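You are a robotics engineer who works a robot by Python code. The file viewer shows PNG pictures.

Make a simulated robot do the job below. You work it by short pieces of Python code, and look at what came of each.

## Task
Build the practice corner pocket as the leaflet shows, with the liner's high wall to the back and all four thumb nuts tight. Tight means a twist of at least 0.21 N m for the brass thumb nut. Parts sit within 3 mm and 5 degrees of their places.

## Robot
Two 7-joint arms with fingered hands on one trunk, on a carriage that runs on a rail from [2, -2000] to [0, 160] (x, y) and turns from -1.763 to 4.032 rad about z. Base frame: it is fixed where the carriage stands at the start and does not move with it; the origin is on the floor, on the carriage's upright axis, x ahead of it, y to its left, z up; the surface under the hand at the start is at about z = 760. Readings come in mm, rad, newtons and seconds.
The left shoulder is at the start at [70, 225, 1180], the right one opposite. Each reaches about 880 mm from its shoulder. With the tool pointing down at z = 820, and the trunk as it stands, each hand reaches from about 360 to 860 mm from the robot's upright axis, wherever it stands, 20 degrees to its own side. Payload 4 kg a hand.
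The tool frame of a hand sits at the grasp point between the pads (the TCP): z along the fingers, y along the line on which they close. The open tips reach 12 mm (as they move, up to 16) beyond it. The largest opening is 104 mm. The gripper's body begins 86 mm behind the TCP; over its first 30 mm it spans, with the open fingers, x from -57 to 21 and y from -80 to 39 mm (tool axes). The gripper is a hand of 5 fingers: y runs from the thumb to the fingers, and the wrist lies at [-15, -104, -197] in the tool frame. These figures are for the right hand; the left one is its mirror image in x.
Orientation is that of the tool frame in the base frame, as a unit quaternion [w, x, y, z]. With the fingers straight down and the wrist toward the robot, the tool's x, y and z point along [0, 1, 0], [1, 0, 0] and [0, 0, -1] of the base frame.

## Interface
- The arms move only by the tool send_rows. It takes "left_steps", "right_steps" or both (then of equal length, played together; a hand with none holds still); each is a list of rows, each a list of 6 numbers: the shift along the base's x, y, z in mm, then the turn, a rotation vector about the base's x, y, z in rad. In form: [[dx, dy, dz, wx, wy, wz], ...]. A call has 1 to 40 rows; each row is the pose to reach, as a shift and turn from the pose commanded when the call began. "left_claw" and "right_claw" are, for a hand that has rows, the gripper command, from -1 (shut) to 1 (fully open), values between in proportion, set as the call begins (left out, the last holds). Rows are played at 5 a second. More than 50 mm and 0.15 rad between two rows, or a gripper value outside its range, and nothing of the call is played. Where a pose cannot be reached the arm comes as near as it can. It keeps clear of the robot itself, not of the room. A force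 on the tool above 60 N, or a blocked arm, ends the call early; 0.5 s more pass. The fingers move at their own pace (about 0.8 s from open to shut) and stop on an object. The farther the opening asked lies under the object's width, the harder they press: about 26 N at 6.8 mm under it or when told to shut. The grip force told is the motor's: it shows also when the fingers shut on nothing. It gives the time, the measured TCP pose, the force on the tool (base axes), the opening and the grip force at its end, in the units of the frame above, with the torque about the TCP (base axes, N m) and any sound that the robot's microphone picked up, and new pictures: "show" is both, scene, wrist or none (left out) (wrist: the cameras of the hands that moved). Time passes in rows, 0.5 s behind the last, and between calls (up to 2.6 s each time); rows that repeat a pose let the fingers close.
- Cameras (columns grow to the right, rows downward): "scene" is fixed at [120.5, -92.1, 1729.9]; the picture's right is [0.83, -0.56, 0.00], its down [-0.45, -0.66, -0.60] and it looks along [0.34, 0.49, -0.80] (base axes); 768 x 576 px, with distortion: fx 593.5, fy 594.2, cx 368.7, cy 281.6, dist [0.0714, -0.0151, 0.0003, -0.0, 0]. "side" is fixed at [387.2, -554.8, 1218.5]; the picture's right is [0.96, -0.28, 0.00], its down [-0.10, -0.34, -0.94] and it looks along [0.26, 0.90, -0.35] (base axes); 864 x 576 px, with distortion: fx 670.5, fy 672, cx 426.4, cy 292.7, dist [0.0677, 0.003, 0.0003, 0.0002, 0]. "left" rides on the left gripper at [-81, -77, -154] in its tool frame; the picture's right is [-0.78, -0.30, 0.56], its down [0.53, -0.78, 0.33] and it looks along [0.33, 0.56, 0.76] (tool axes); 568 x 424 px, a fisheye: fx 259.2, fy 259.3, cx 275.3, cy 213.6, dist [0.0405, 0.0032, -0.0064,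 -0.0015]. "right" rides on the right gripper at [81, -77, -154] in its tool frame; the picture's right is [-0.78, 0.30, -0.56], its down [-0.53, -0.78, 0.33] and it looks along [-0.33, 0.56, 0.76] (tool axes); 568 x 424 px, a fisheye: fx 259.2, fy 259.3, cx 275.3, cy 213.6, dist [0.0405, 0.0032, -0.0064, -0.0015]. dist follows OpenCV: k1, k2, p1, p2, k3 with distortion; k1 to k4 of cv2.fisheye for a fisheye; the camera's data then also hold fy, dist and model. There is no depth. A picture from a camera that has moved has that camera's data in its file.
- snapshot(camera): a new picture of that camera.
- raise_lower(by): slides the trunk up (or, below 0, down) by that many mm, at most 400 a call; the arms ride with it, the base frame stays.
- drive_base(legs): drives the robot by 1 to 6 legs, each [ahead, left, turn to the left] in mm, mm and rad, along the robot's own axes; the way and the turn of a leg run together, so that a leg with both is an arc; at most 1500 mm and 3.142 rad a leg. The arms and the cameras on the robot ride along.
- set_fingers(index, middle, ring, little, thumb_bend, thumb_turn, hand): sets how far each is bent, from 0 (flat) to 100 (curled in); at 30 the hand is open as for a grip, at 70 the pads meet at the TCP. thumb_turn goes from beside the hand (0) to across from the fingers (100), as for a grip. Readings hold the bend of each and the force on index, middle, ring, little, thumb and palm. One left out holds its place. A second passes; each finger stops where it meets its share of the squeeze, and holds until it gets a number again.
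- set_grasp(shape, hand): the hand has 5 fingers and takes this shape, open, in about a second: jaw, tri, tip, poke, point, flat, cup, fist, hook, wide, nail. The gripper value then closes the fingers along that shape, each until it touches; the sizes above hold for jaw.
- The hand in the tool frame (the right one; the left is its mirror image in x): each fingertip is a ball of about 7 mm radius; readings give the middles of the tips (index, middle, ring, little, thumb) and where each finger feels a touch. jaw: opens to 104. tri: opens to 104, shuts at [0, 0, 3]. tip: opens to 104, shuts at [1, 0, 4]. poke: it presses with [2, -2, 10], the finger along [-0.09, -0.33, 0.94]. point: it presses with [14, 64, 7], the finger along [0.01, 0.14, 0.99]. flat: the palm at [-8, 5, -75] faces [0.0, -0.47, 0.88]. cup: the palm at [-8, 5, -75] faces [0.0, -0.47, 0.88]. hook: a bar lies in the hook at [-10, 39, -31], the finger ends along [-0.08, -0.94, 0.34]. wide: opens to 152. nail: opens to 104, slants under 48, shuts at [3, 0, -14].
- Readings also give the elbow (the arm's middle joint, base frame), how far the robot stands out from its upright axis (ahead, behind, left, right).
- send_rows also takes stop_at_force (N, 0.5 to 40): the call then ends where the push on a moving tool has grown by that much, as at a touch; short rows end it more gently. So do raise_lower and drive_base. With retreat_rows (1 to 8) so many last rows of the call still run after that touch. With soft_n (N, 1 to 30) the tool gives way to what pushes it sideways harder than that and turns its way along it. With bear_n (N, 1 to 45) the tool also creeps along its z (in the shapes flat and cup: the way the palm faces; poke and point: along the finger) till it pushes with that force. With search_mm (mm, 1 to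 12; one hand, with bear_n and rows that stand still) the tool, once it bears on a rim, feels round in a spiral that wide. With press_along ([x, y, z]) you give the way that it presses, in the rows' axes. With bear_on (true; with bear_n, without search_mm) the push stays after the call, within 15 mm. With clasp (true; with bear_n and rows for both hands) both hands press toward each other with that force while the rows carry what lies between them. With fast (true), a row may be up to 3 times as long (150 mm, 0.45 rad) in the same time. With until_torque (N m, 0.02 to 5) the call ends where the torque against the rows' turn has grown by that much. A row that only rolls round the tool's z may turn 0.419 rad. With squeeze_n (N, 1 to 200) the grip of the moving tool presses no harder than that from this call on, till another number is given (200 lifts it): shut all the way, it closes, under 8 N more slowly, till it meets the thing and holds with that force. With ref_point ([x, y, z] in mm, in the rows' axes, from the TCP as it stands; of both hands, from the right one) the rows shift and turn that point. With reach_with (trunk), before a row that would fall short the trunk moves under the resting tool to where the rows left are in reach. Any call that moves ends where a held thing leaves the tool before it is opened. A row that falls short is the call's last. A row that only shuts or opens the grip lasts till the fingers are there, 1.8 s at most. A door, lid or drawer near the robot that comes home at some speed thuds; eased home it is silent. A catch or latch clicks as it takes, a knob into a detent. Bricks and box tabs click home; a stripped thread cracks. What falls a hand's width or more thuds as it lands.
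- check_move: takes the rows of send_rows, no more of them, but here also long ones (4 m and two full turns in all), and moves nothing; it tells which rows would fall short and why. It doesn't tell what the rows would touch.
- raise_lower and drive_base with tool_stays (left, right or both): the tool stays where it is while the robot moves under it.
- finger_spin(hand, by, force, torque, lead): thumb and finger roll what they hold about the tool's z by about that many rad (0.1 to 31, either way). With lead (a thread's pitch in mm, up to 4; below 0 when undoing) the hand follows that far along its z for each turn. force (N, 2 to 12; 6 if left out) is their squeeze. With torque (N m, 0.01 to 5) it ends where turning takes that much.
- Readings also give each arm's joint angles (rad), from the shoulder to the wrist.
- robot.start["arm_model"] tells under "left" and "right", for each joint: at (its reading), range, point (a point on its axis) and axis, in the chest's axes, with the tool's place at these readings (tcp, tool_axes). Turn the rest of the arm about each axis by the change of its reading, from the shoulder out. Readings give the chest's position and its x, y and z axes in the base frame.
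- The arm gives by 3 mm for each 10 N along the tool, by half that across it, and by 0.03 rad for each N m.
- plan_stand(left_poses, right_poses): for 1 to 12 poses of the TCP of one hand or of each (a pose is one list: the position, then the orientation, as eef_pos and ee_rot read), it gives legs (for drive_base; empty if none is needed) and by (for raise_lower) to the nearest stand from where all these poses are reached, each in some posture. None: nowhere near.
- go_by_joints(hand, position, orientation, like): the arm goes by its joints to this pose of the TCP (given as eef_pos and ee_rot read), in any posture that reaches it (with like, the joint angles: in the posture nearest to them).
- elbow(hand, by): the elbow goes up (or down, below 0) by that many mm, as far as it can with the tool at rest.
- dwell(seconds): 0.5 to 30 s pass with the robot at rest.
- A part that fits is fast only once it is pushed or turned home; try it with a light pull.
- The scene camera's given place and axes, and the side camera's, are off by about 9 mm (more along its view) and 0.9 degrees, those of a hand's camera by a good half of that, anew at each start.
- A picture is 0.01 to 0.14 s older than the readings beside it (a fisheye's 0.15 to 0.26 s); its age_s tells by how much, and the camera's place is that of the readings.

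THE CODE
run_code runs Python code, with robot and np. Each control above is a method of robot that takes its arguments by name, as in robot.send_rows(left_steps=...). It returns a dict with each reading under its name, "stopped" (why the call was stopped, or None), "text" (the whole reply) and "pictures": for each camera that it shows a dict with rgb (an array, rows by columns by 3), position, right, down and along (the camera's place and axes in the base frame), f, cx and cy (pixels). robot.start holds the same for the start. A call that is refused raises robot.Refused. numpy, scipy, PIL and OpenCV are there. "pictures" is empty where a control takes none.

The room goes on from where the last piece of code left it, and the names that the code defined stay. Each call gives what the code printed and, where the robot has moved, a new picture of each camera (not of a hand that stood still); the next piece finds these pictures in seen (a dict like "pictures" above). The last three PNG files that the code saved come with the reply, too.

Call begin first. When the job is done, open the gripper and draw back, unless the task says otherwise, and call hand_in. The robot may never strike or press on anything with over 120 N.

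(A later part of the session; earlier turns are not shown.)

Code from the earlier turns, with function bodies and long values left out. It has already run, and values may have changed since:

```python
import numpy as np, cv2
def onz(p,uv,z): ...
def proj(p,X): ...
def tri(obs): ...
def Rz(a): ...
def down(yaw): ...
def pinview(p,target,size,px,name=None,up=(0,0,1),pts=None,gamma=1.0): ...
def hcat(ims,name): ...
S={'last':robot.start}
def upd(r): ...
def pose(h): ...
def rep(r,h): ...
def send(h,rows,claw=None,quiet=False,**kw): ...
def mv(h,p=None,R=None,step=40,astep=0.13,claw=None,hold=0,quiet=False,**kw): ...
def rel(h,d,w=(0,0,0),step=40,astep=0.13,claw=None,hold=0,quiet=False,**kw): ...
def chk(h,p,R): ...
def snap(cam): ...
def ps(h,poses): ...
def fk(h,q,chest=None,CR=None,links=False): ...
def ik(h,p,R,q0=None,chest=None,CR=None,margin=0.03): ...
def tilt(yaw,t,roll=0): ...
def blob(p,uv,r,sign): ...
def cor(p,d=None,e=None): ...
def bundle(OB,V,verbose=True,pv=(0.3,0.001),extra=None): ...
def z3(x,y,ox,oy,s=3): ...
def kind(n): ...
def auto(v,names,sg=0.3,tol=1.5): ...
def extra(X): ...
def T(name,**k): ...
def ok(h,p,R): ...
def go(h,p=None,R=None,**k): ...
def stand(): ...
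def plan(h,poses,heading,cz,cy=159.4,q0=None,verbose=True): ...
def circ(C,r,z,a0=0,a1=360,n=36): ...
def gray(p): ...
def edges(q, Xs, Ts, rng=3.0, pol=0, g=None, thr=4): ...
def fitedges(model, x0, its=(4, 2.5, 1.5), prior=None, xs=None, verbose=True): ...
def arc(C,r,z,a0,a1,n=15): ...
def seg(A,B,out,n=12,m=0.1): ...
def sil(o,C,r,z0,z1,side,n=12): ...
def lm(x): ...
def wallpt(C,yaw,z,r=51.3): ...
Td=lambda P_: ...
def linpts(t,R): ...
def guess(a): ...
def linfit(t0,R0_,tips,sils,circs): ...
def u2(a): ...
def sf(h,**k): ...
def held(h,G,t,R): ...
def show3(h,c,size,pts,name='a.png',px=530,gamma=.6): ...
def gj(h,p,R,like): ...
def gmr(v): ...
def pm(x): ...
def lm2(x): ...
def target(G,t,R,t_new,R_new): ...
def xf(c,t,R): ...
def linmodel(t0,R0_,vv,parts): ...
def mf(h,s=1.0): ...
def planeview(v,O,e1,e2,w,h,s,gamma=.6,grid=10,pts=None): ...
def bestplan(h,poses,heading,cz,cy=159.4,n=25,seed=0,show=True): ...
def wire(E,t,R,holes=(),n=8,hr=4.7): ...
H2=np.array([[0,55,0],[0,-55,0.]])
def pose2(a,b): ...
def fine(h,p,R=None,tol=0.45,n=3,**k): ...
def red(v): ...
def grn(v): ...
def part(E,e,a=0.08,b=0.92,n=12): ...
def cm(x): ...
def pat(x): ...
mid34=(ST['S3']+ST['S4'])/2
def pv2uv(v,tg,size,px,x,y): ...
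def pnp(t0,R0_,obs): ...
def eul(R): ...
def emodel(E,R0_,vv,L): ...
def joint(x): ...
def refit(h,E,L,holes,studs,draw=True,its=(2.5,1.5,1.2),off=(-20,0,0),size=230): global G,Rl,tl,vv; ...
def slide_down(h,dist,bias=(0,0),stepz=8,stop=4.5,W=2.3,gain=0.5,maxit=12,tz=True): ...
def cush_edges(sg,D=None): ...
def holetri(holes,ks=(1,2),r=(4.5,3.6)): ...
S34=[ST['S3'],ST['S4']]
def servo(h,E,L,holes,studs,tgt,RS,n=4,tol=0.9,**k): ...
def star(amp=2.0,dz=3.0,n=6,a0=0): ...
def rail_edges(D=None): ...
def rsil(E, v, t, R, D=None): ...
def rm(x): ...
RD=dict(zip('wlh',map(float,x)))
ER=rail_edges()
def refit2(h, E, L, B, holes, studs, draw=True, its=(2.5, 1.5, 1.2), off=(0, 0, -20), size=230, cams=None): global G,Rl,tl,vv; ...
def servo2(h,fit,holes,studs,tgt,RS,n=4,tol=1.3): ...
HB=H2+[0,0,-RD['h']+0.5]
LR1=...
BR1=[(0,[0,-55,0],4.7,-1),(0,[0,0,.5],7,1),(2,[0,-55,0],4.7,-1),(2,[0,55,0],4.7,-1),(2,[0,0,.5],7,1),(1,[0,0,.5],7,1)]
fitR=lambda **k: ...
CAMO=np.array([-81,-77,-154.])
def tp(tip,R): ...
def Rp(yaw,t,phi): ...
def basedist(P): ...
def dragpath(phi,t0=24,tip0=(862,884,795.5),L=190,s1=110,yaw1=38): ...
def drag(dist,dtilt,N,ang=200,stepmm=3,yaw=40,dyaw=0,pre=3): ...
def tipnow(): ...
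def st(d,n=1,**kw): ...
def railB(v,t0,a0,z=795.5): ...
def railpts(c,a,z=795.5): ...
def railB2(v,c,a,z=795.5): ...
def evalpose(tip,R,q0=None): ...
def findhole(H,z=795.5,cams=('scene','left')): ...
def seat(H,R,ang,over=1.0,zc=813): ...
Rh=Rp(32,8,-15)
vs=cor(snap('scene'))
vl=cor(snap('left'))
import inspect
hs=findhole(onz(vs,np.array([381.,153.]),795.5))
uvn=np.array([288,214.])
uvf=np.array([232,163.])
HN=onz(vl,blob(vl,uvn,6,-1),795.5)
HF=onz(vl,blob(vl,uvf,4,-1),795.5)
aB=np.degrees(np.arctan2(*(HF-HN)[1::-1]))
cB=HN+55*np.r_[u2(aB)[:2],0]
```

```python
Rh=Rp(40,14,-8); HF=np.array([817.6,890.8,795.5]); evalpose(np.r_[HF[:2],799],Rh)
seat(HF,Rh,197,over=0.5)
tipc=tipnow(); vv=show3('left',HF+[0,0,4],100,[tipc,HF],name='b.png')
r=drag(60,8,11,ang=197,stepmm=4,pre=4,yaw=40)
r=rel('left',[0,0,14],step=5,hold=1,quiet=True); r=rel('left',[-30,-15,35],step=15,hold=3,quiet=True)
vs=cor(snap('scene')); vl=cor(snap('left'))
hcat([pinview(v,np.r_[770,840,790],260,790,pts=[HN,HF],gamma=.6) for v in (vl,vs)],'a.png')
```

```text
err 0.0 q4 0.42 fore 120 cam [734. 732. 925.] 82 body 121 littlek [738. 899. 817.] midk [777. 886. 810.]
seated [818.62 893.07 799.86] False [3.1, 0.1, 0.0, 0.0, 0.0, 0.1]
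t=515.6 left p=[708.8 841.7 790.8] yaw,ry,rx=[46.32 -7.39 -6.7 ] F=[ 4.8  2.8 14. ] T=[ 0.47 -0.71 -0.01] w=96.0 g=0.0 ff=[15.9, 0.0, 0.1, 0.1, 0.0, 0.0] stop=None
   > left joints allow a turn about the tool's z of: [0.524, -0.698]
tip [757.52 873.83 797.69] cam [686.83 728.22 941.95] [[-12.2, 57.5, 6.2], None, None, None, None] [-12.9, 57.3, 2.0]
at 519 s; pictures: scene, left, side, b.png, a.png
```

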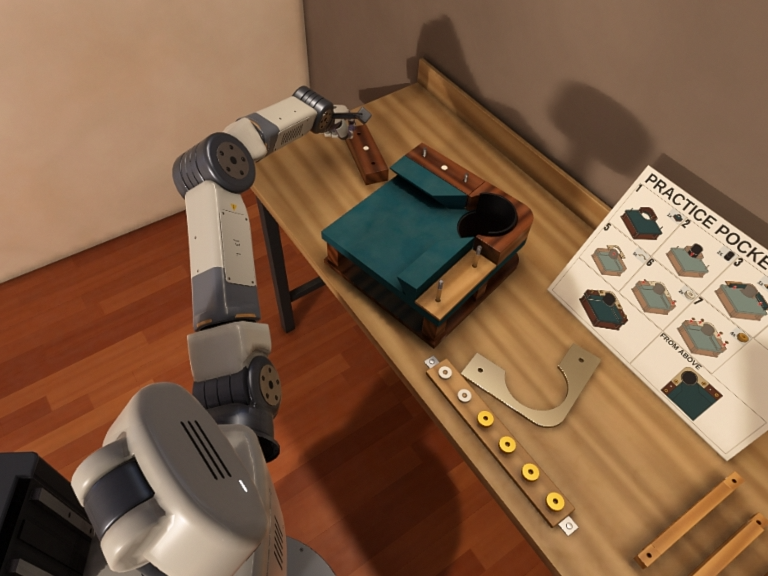

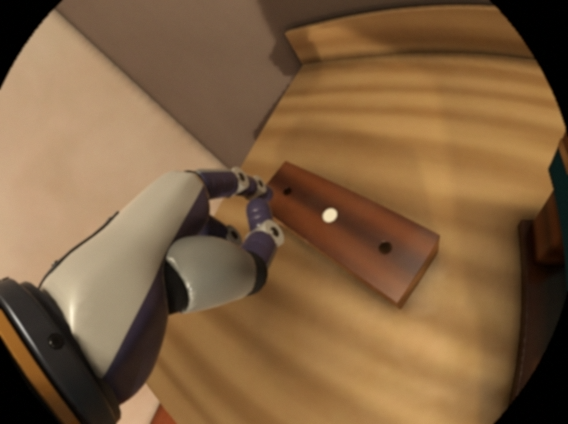

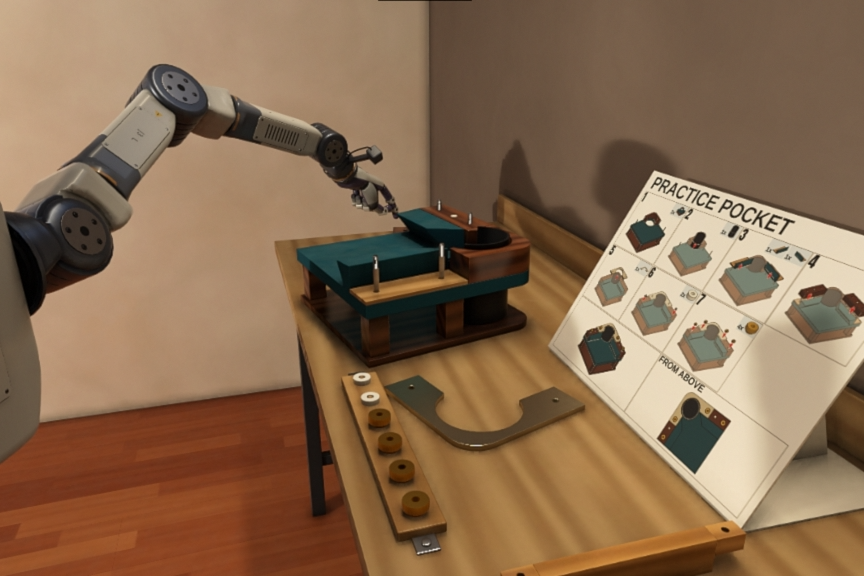

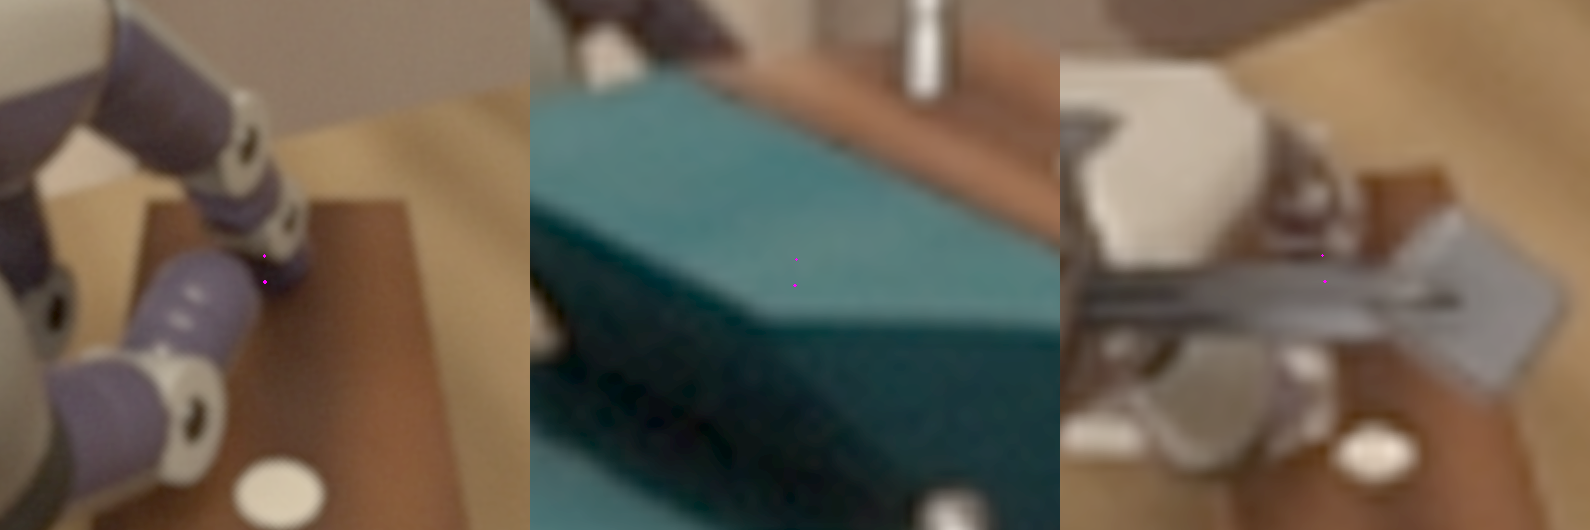

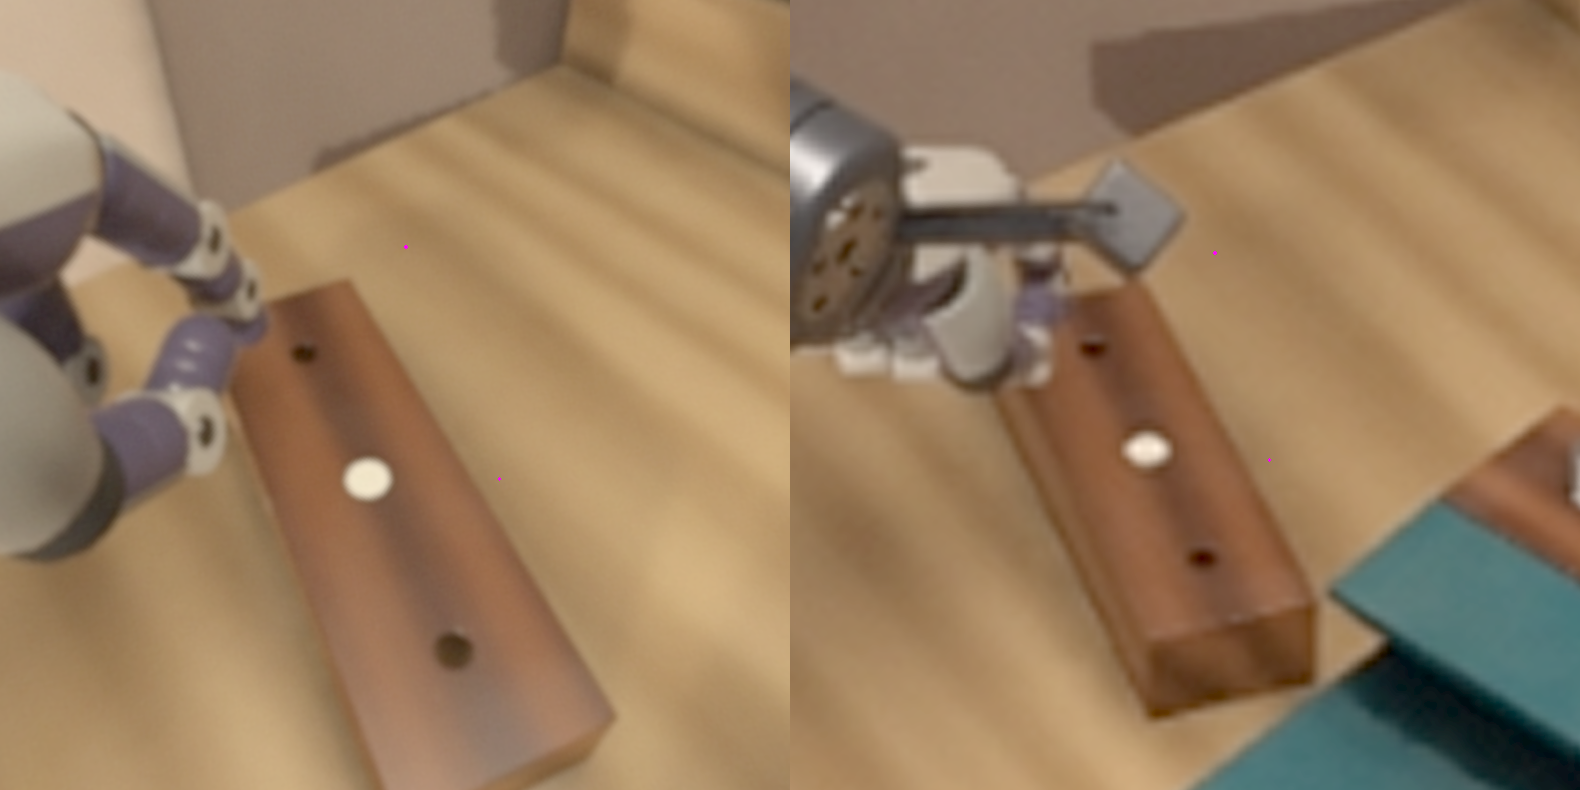

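```python
def measB(vl,uvn,uvf):
    HN=onz(vl,blob(vl,np.array(uvn,float),8,-1),795.5); HF=onz(vl,blob(vl,np.array(uvf,float),5,-1),795.5)
    a=np.degrees(np.arctan2(*(HF-HN)[1::-1])); print(HN,HF,np.linalg.norm(HF-HN),a); return HN,HF,a
HN,HF,aB=measB(vl,(385,248),(287,191))
hs=findhole(HF,cams=('scene',)); HF=(HF+hs[0])/2
Rh=Rp(40,6,-8); evalpose(np.r_[HF[:2],799],Rh)
seat(HF,Rh,178,over=0.5)
r=drag(72,4,10,ang=178,stepmm=4,pre=4,yaw=40)
r=rel('left',[0,0,14],step=5,hold=1,quiet=True); r=rel('left',[-30,-15,45],step=15,hold=3,quiet=True)
vs=cor(snap('scene')); vl=cor(snap('left'))
hcat([pinview(v,np.r_[720,820,790],260,790,pts=[HN,HF],gamma=.6) for v in (vl,vs)],'a.png')
```

```text
[725.34 763.31 795.5 ] [754.66 869.75 795.5 ] 110.40337934179806 74.59913361861747
hole [array([754.35, 870.95, 795.5 ])]
err 0.0 q4 0.85 fore 171 cam [685. 724. 947.] 93 body 130 littlek [678. 881. 825.] midk [716. 866. 815.]
seated [754.76 872.14 801.43] True [1.7, 0.1, 0.1, 0.0, 0.1, 0.1]
t=527.6 left p=[632.4 838.8 797.7] yaw,ry,rx=[45.79 -2.8  -5.67] F=[ 4.8  0.4 10.5] T=[ 0.41 -0.61 -0.12] w=96.1 g=0.1 ff=[14.9, 0.1, 0.1, 0.1, 0.1, 0.0] stop=None
   > left joints allow a turn about the tool's z of: [0.873, -1.396]
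tip [684.84 872.37 802.58] cam [620.16 732.43 955.  ] [[-10.9, 66.0, 5.0], None, None, None, None] [-14.3, 60.8, -0.5]
at 531 s; pictures: scene, left, side, a.png
```

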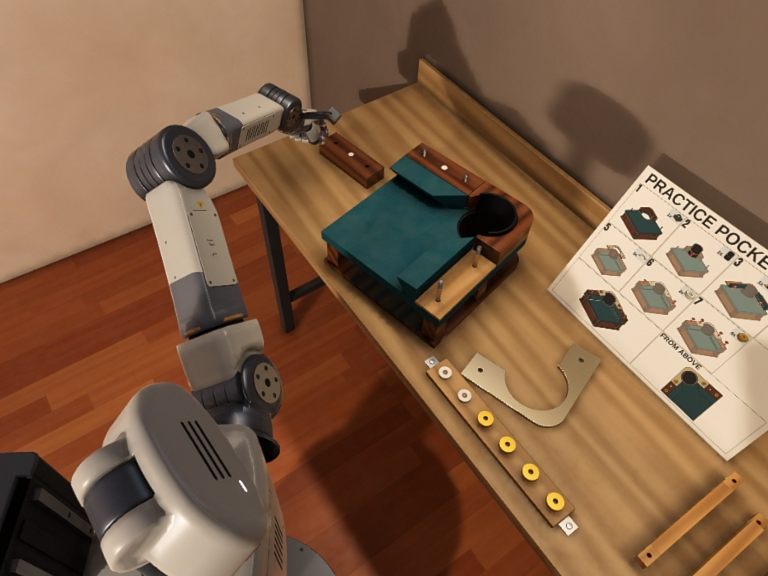

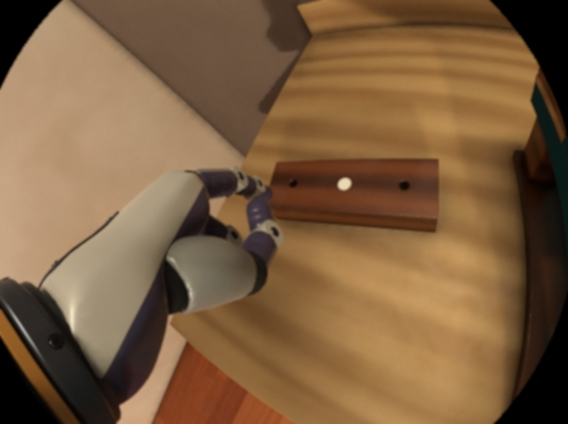

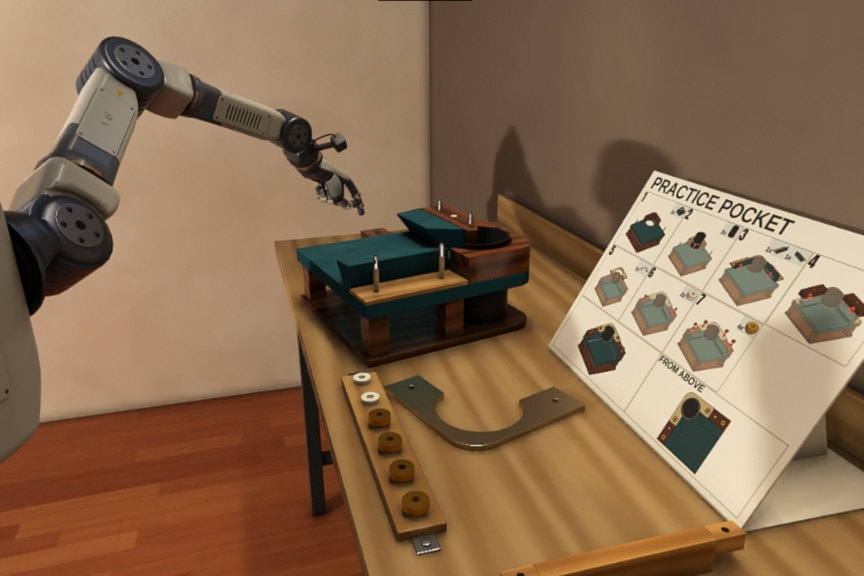

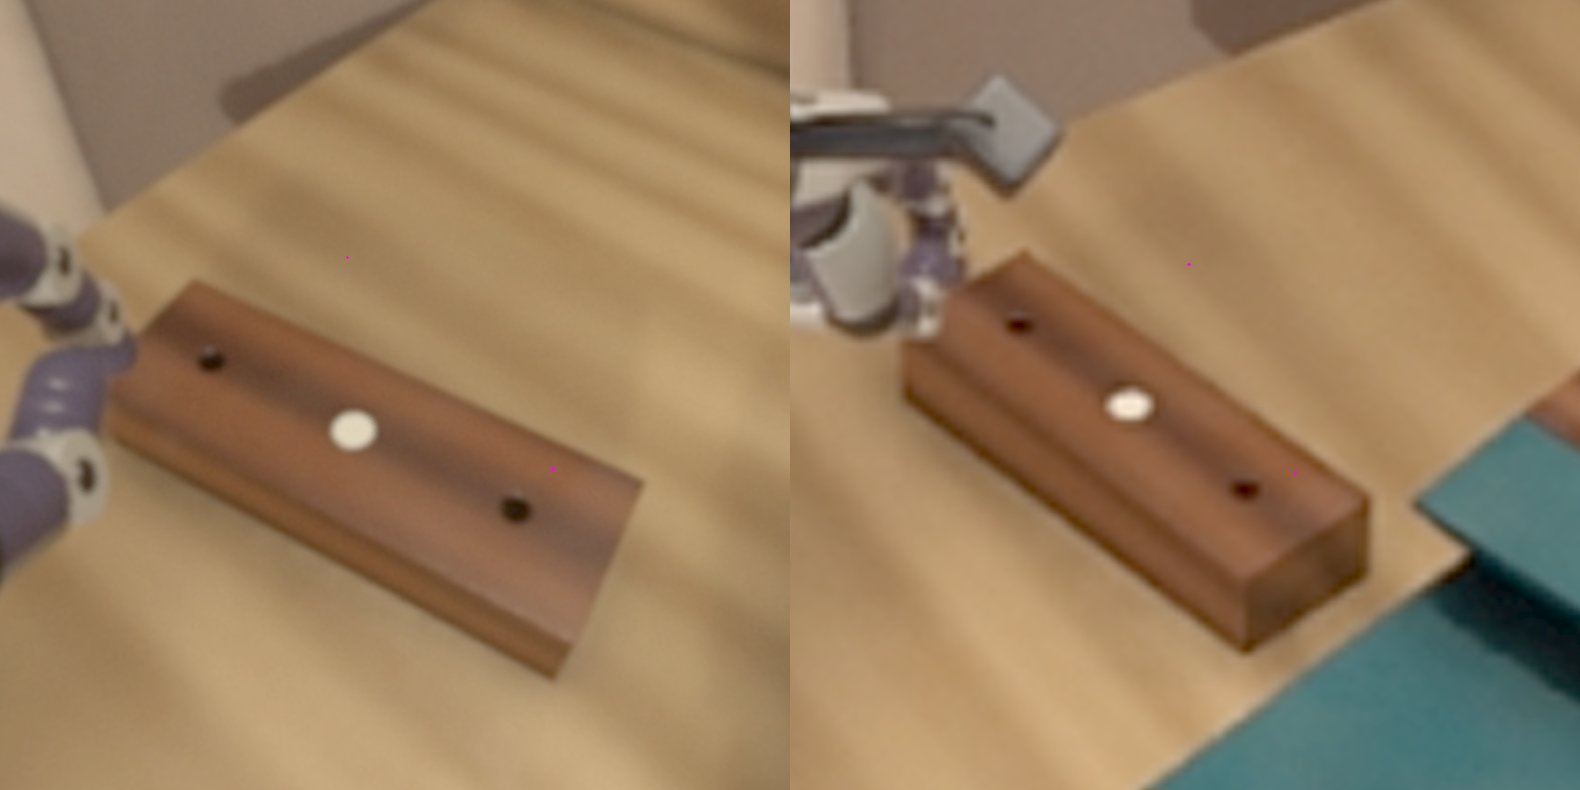

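```python
HN,HF,aB=measB(vl,(404,185),(293,183))
cB,aB2,L=railB2(vs,(HN+HF)/2,aB); print(cB,aB2,L)
dot=[(v,blob(v,proj(v,cB[None])[0],rr,1)) for v,rr in ((vl,10),(vs,5))]; print(tri(dot),[onz(v,uv,795.5) for v,uv in dot])
yawB=(aB+aB2)/2-90
ch,hd=stand()
for z in (789,850,1000):
    for cz in (985,1050,1100):
        o=plan('left',[(np.r_[cB[:2],z],down(yawB))],hd,cz,q0=np.array(S['last']['left_joint angles']),verbose=False)[0]; print(z,cz,'%.1f'%o[1],o[0].round(2))
R=down(yawB); print('cam',np.r_[cB[:2],789]+R@CAMO, basedist([np.r_[cB[:2],789]+R@CAMO]))
print(RD,ER.keys() if isinstance(ER,dict) else type(ER),LR1,BR1,H2,HB)
```

```text
[706.75 764.19 795.5 ] [688.7  872.61 795.5 ] 109.91058753315117 99.44764193532872
[698.33 819.56 795.5 ] 99.24965112135988 109.98688065065151
(array([697.07, 817.8 , 797.87]), array([0.04, 0.04])) [array([698.23, 818.9 , 795.5 ]), array([698.48, 820.1 , 795.5 ])]
789 985 0.0 [ 0.79  1.69 -1.17  0.44  2.32 -0.94 -0.65]
789 1050 0.0 [ 0.68  1.6  -1.42  0.37  2.73 -0.84 -0.8 ]
789 1100 8.5 [ 1.71  1.61 -2.54  0.47  2.83 -0.7  -0.84]
850 985 0.0 [ 0.36  1.73 -0.67  0.37  2.27 -1.06 -0.63]
850 1050 0.0 [ 0.79  1.68 -1.19  0.44  2.34 -0.93 -0.66]
850 1100 0.0 [ 0.75  1.62 -1.42  0.39  2.65 -0.85 -0.77]
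1000 985 16.4 [-0.18  1.93 -0.43  0.12  2.62 -1.29 -0.67]
1000 1050 5.3 [-0.26  1.84 -0.45  0.12  2.71 -1.23 -0.71]
1000 1100 0.0 [-0.11  1.79 -0.51  0.23  2.62 -1.13 -0.7 ]
cam [635.51 727.13 943.  ] [103.68]
{'w': 27.998409114321863, 'l': 84.6810922982611, 'h': 35.455684027645084} dict_keys(['tB', 'bB', 'vBL', 'vBR', 'tF', 'bF', 'vFL', 'vFR', 'tL', 'bL', 'tR', 'bR']) [(1, 'vFL', 0.1, 0.9, 1, <function grn at 0x7f2b769ec4a0>), (1, 'vBR', 0.1, 0.9, 1, <function grn at 0x7f2b769ec4a0>), (1, 'bR', 0.1, 0.9, 1, <function grn at 0x7f2b769ec4a0>), (1, 'tR', 0.1, 0.9, 1, <function red at 0x7f2b766b6700>), (1, 'bF', 0.05, 0.7, 1, <function grn at 0x7f2b769ec4a0>), (1, 'tL', 0.05, 0.4, 1, <function grn at 0x7f2b769ec4a0>), (0, 'tB', 0.03, 0.35, 1, <function grn at 0x7f2b769ec4a0>), (0, 'tR', 0.55, 0.95, 1, <function grn at 0x7f2b769ec4a0>), (2, 'bF', 0.05, 0.4, 1, <function grn at 0x7f2b769ec4a0>), (2, 'bR', 0.1, 0.9, 1, <function grn at 0x7f2b769ec4a0>), (2, 'vBR', 0.1, 0.9, 1, <function grn at 0x7f2b769ec4a0>), (2, 'tB', 0.03, 0.3, 1, <function grn at 0x7f2b769ec4a0>)] [(0, [0, -55, 0], 4.7, -1), (0, [0, 0, 0.5], 7, 1), (2, [0, -55, 0], 4.7, -1), (2, [0, 55, 0], 4.7, -1), (2, [0, 0, 0.5], 7, 1), (1, [0, 0, 0.5], 7, 1)] [[  0.  55.   0.]
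 [  0. -55.   0.]] [[  0.    55.   -34.96]
 [  0.   -55.   -34.96]]
at 531 s; pictures: none, as the robot has not moved
```

```python
cB=np.array([698.2,819.2,795.5]); yawB=9.35
r=upd(robot.set_grasp(shape='jaw',hand='left')); print(r['left_fingertips'])
r=go('left',np.r_[cB[:2],845],down(yawB),step=15,astep=.08,claw=0.65,hold=2,stop_at_force=5)
r=go('left',np.r_[cB[:2],789],down(yawB),step=5,hold=2,stop_at_force=4); print(r['left_joint angles'],stand(),r['left_fingertips'])
vv=show3('left',cB,200,railpts(cB,yawB+90))
```

```text
[[-5.4, 56.4, 2.5], [11.7, 54.6, 5.0], [26.7, 48.8, 1.8], [41.7, 48.3, -15.0], [-2.1, -53.2, 4.2]]
t=536.1 left p=[697.6 820.2 844.4] yaw,ry,rx=[ 9.49 -0.15 -0.17] F=[-0.1  0.5 -0.7] T=[ 0.01 -0.03  0.  ] w=87.6 g=0.1 ff=[0.1, 0.0, 0.0, 0.0, 0.1, 0.0] stop=None
   > left joints allow a turn about the tool's z of: [0.0, -1.396]
t=539.1 left p=[698.7 818.7 788.4] yaw,ry,rx=[9.24 0.07 0.09] F=[ 0.6 -0.1 -0.6] T=[-0.02  0.01 -0.01] w=87.6 g=0.2 ff=[0.0, 0.1, 0.0, 0.0, 0.0, 0.0] stop=None
   > left joints allow a turn about the tool's z of: [0.0, -1.396]
[0.784, 1.689, -1.136, 0.44, 2.293, -0.951, -0.642] (array([  0.4, 159.3, 979.8]), np.float64(-0.5688920562175176)) [[-5.7, 50.5, 4.0], [11.5, 50.1, 4.0], [26.8, 49.9, 0.3], [43.1, 51.1, -15.5], [-0.3, -51.0, 3.6]]
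at 539 s; pictures: scene, left, side, a.png
```

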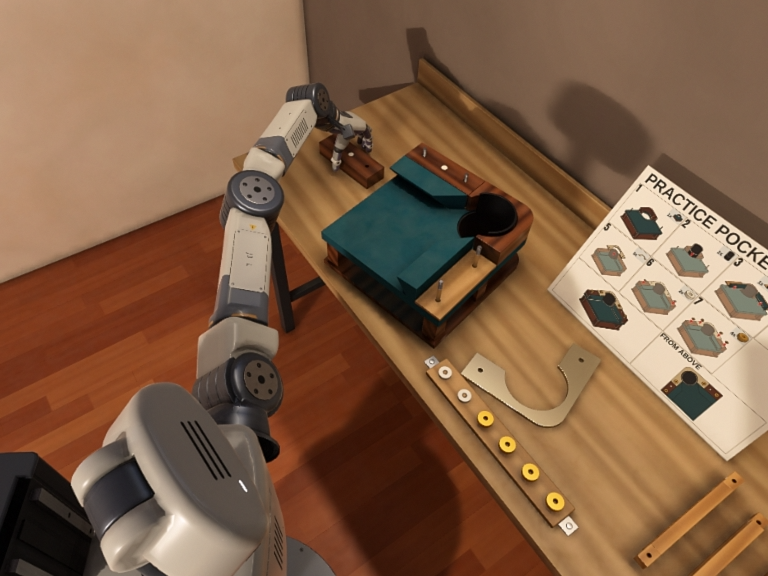

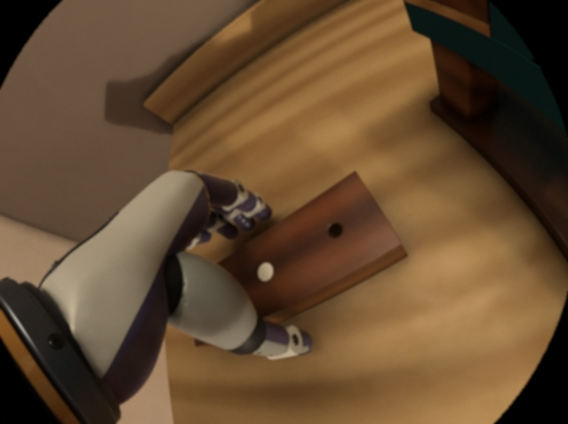

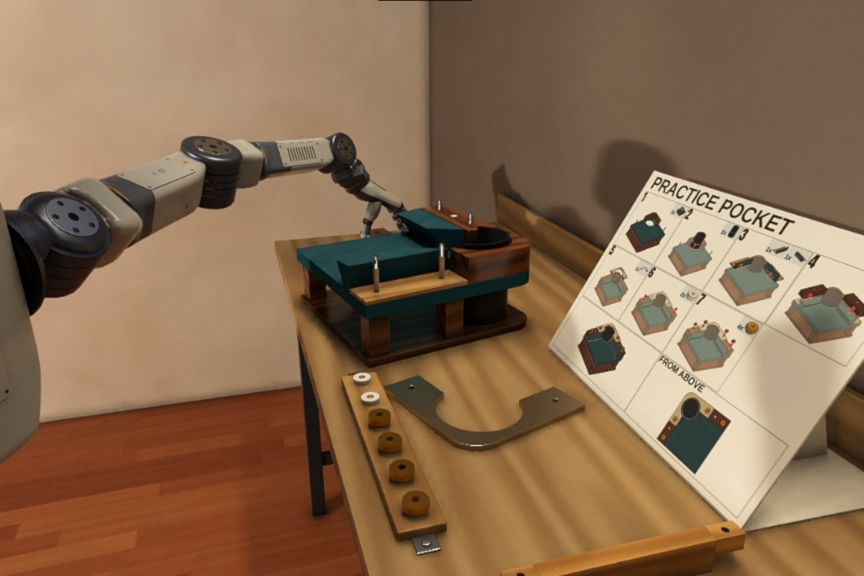

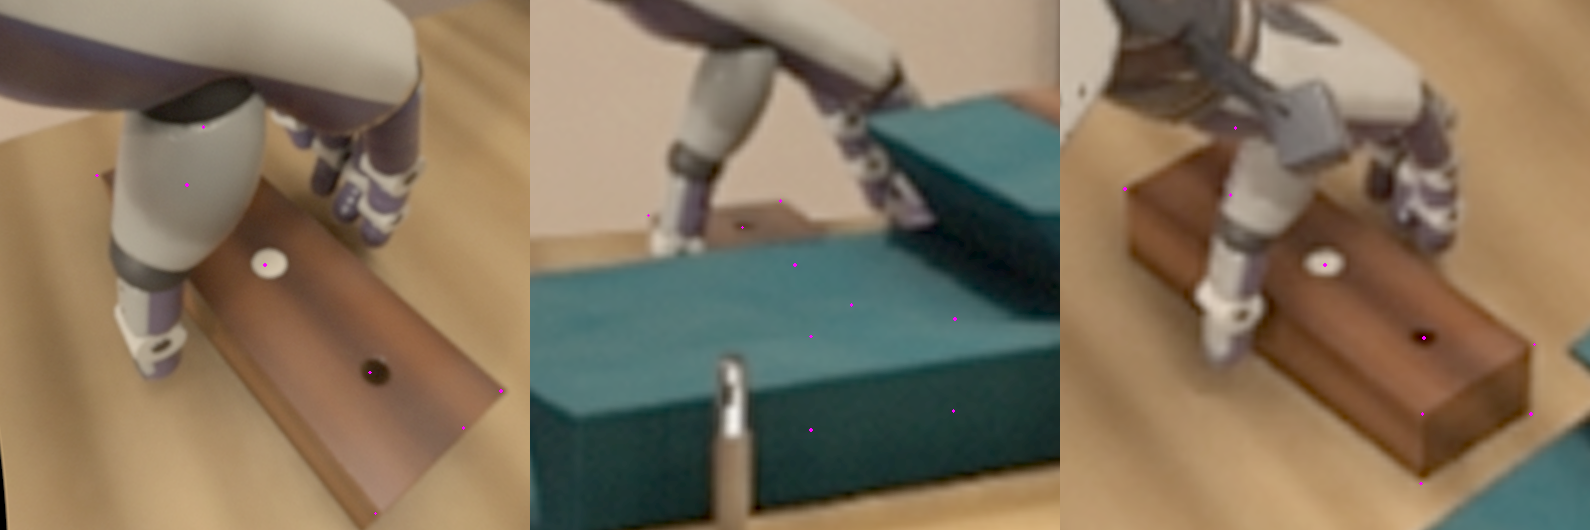

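```python
r=send('left',[[0]*6]*7,claw=-0.6,squeeze_n=16); print(r['left_fingertips'])
G=pose('left'); tl=cB.copy(); Rl=Rz(yawB)
r=rel('left',[0,0,24],step=4,hold=2); mf('left',0.6)
r=rel('left',[-25,-15,50],step=10,hold=3); mf('left',0.6)
t,R=held('left',G,tl,Rl); vv=show3('left',t,200,railpts(t,eul(R)[0]+90,t[2]))
```

```text
t=541.7 left p=[698.8 818.8 788.2] yaw,ry,rx=[ 9.24 -0.01  0.16] F=[-0.5 -0.2 -0.2] T=[ 0.03 -0.01  0.06] w=47.7 g=16.2 ff=[8.7, 5.8, 1.8, 0.5, 16.4, 0.0] stop=None
   > left joints allow a turn about the tool's z of: [0.0, -1.396]
[[-5.6, 30.7, 4.8], [11.1, 31.2, 4.1], [28.6, 30.5, -0.3], [43.5, 26.4, -12.2], [-1.3, -34.9, 3.1]]
t=543.5 left p=[700.  818.7 812.8] yaw,ry,rx=[9.24 0.   0.  ] F=[ 0.3  0.5 -2.7] T=[-0.02 -0.07 -0.01] w=47.7 g=16.0 ff=[8.5, 5.6, 2.0, 0.2, 16.5, 0.1] stop=None
   > left joints allow a turn about the tool's z of: [0.0, -1.396]
  mean F [0.28, -0.11, -2.55] T [0.02, 0.0, 0.0] p [699.9, 818.6, 812.9]
t=546.0 left p=[673.7 803.9 862.4] yaw,ry,rx=[ 9.17 -0.09  0.07] F=[ 0.1  0.2 -1.7] T=[-0.01 -0.01  0.  ] w=47.7 g=16.0 ff=[8.6, 5.7, 1.9, 0.2, 16.0, 0.0] stop=None
   > left joints allow a turn about the tool's z of: [0.175, -1.745]
  mean F [0.27, 0.11, -2.31] T [0.0, -0.01, -0.01] p [673.9, 804.0, 862.3]
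at 547 s; pictures: scene, left, side, a.png
```

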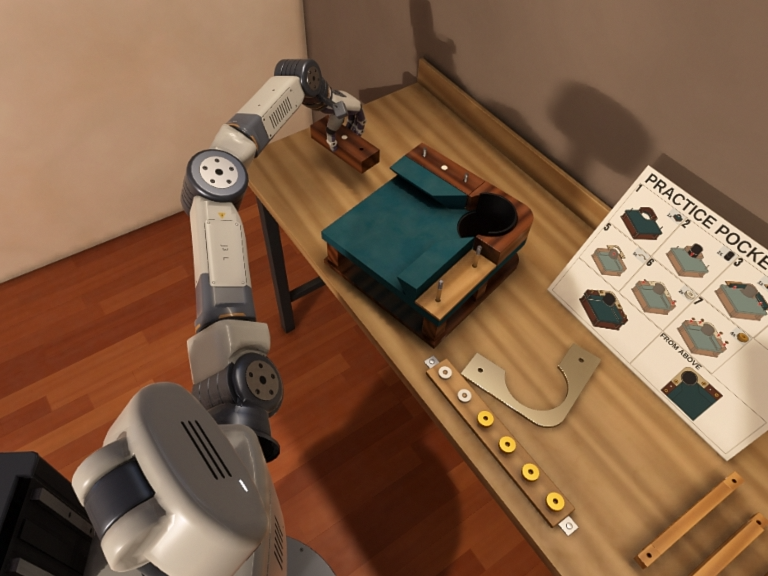

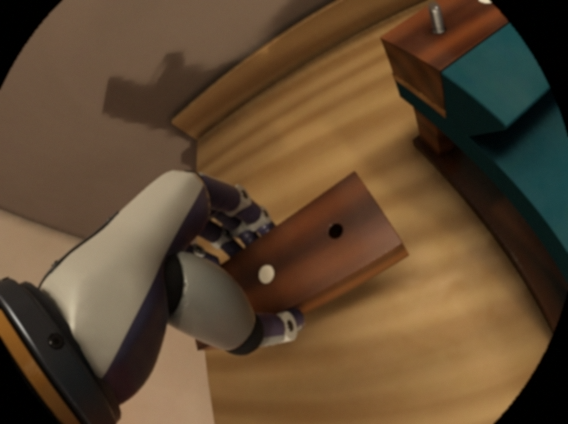

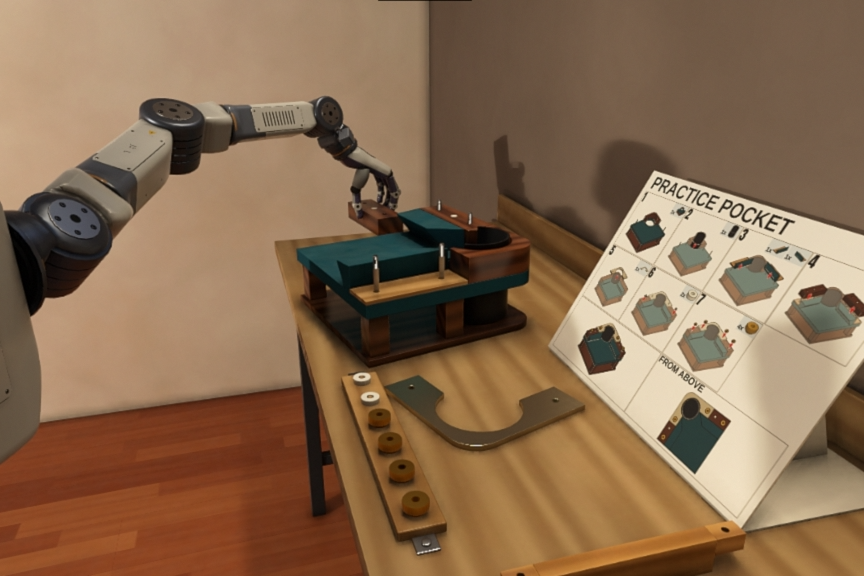

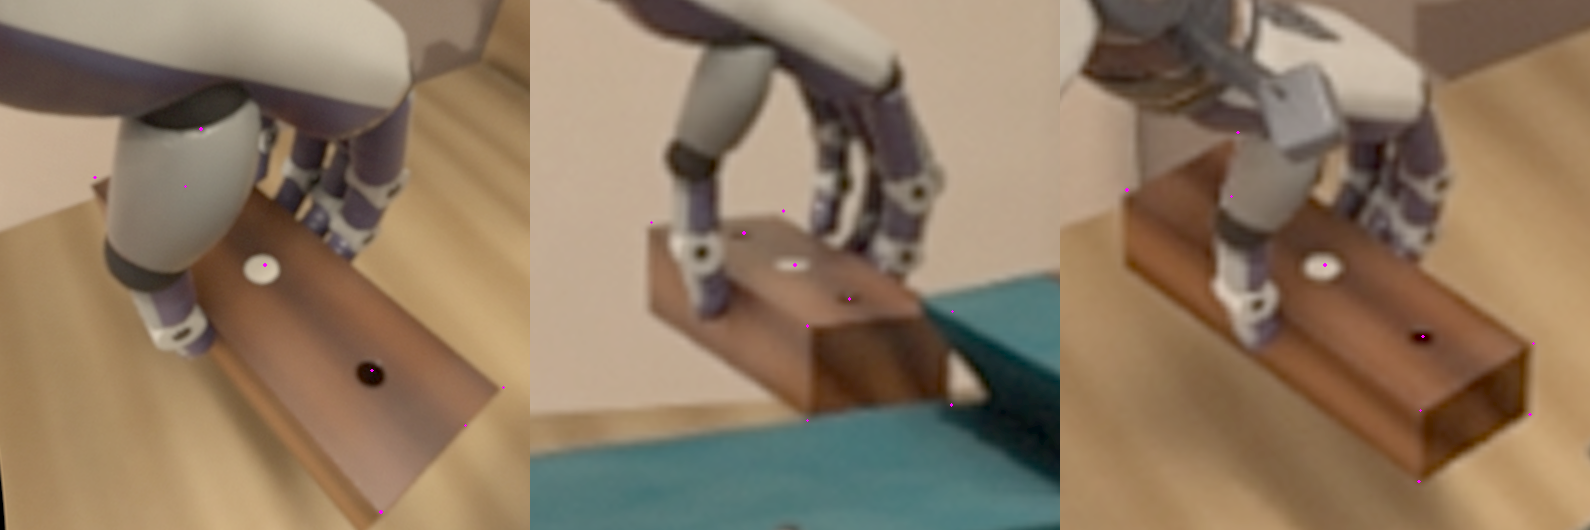

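```python
r=upd(robot.raise_lower(by=165)); print(stand(),pose('left')[0],r['left_joint angles'],r['left_finger forces'])
chp,hd=stand(); q0=np.array(r['left_joint angles'])
P=[(np.array([640,720,1025.]),down(0)),(np.array([610,600,1020.]),down(-20)),(np.array([610,480,1010.]),down(-50)),(np.r_[mid34[:2],1000],down(-77.6)),(np.r_[mid34[:2],913],down(-77.6))]
for h_ in (hd,-0.39): plan('left',P,h_,chp[2],q0=q0)
```

```text
(array([   0.8,  159.8, 1144.4]), np.float64(-0.5688920562175176)) [ 673.9  803.2 1026.3] [0.717, 1.92, -1.1, 0.733, 2.293, -0.951, -0.494] [8.2, 5.8, 1.7, 0.1, 16.0, 0.1]
[ 640.  720. 1025.] err 0.0 0.000 q [ 0.81  2.15 -1.23  1.25  2.31 -0.79 -0.42] elbow [ 238.  624. 1267.] wrist [ 536.  735. 1222.]
[ 610.  600. 1020.] err 0.0 0.000 q [ 0.89  2.25 -1.21  1.63  2.29 -0.78 -0.53] elbow [ 203.  625. 1275.] wrist [ 517.  650. 1217.]
[ 610.  480. 1010.] err 0.0 0.000 q [ 0.95  2.1  -1.1   1.73  2.3  -0.94 -0.79] elbow [ 242.  632. 1242.] wrist [ 554.  570. 1207.]
[ 627.9   348.64 1000.  ] err 0.0 0.000 q [ 0.99  1.73 -0.92  1.7   2.14 -1.18 -0.86] elbow [ 341.  610. 1176.] wrist [ 620.  454. 1197.]
[627.9  348.64 913.  ] err 0.0 0.000 q [ 0.9   1.72 -1.09  1.71  2.18 -0.96 -1.01] elbow [ 346.  608. 1172.] wrist [ 620.  454. 1110.]
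[ 640.  720. 1025.] err 0.0 0.000 q [ 0.57  1.96 -0.83  1.26  2.1  -0.83 -0.26] elbow [ 226.  656. 1248.] wrist [ 535.  735. 1222.]
[ 610.  600. 1020.] err 0.0 0.000 q [ 0.68  2.03 -0.87  1.62  2.14 -0.8  -0.37] elbow [ 199.  658. 1259.] wrist [ 517.  650. 1217.]
[ 610.  480. 1010.] err 0.0 0.000 q [ 0.7   1.81 -0.7   1.69  2.11 -1.01 -0.63] elbow [ 247.  661. 1206.] wrist [ 554.  570. 1207.]
[ 627.9   348.64 1000.  ] err 0.0 0.000 q [ 1.    1.33 -0.73  1.61  1.88 -1.38 -0.73] elbow [ 355.  610. 1107.] wrist [ 620.  454. 1197.]
[627.9  348.64 913.  ] err 0.0 0.000 q [ 0.83  1.35 -0.79  1.62  1.89 -1.17 -0.84] elbow [ 344.  617. 1095.] wrist [ 620.  454. 1110.]
at 549 s; pictures: scene, right, left, side
```

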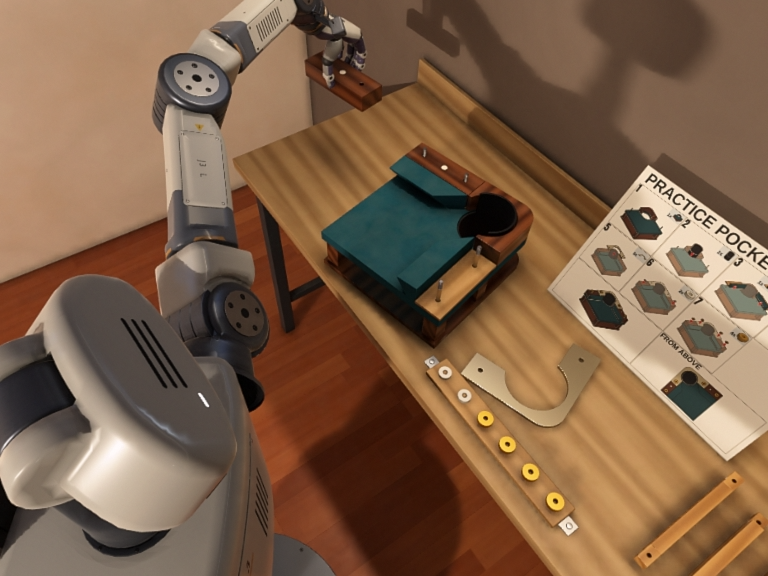

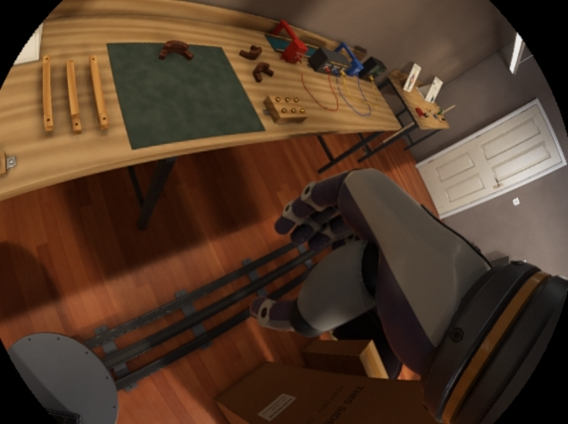

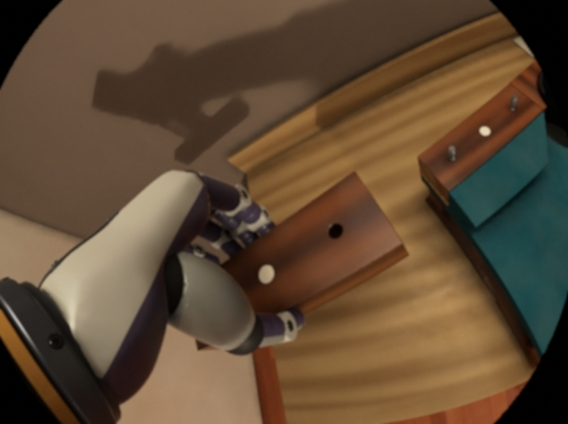

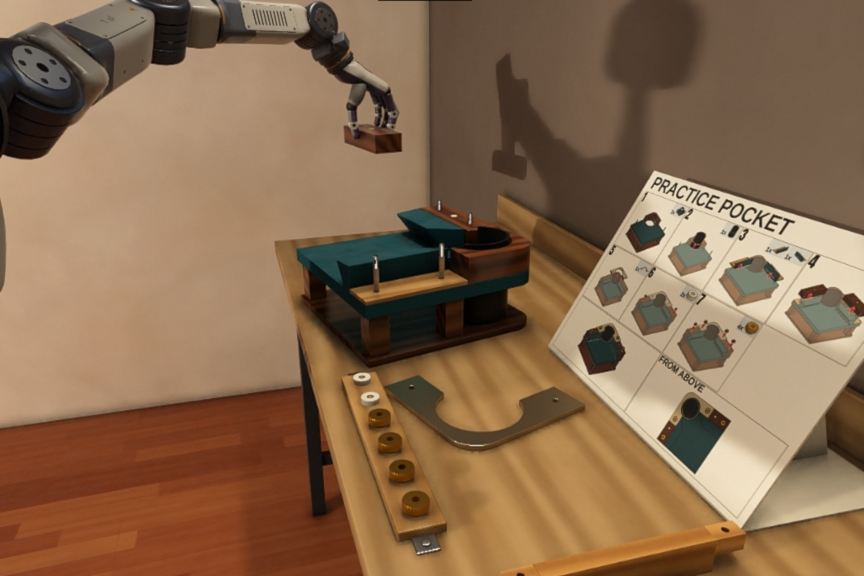

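```python
for p,R in P[:3]:
    r=go('left',p,R,step=25,astep=.08,quiet=True); assert not r['stopped']
r=go('left',np.r_[mid34[:2],975],down(-77.6),step=20,astep=.06,hold=3); print(r['left_joint angles'],r['left_fingertips'])
t,R=held('left',G,tl,Rl); print(t,eul(R),ER)
vv=[cor(snap(k)) for k in ('left','side','scene')]
hcat([pinview(v,t+[0,0,-25],230,530,pts=np.r_[wire(ER,t,R,H2),S34],gamma=.7) for v in vv],'a.png'); print(S34)
```

```text
t=556.2 left p=[628.8 350.4 976.9] yaw,ry,rx=[-77.48  -0.09  -0.24] F=[ 1.   0.2 -2.5] T=[-0.01  0.    0.  ] w=47.5 g=15.7 ff=[7.9, 6.8, 1.6, 0.2, 16.3, 0.1] stop=None
   > left joints allow a turn about the tool's z of: [1.222, -2.094]
[0.944, 1.735, -0.958, 1.703, 2.162, -1.115, -0.906] [[-6.4, 30.0, 3.9], [12.8, 29.7, 4.0], [27.1, 30.1, 0.6], [41.8, 25.0, -12.3], [0.0, -36.3, 3.2]]
[629.21 351.04 984.2 ] [-77.38  -0.08  -0.4 ] {'tB': ([27.998409114321863, -84.6810922982611, 0], [27.998409114321863, 84.6810922982611, 0], [1, 0, 1]), 'bB': ([27.998409114321863, -84.6810922982611, -35.455684027645084], [27.998409114321863, 84.6810922982611, -35.455684027645084], [1, 0, -1]), 'vBL': ([27.998409114321863, 84.6810922982611, 0], [27.998409114321863, 84.6810922982611, -35.455684027645084], [1, 1, 0]), 'vBR': ([27.998409114321863, -84.6810922982611, 0], [27.998409114321863, -84.6810922982611, -35.455684027645084], [1, -1, 0]), 'tF': ([-27.998409114321863, -84.6810922982611, 0], [-27.998409114321863, 84.6810922982611, 0], [-1, 0, 1]), 'bF': ([-27.998409114321863, -84.6810922982611, -35.455684027645084], [-27.998409114321863, 84.6810922982611, -35.455684027645084], [-1, 0, -1]), 'vFL': ([-27.998409114321863, 84.6810922982611, 0], [-27.998409114321863, 84.6810922982611, -35.455684027645084], [-1, 1, 0]), 'vFR': ([-27.998409114321863, -84.6810922982611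, 0], [-27.998409114321863, -84.6810922982611, -35.455684027645084], [-1, -1, 0]), 'tL': ([-27.998409114321863, 84.6810922982611, 0], [27.998409114321863, 84.6810922982611, 0], [0, 1, 1]), 'bL': ([-27.998409114321863, 84.6810922982611, -35.455684027645084], [27.998409114321863, 84.6810922982611, -35.455684027645084], [0, 1, -1]), 'tR': ([-27.998409114321863, -84.6810922982611, 0], [27.998409114321863, -84.6810922982611, 0], [0, -1, 1]), 'bR': ([-27.998409114321863, -84.6810922982611, -35.455684027645084], [27.998409114321863, -84.6810922982611, -35.455684027645084], [0, -1, -1])}
[array([681.62, 360.42, 920.  ]), array([574.17, 336.85, 920.  ])]
at 556 s; pictures: scene, left, side, a.png
```

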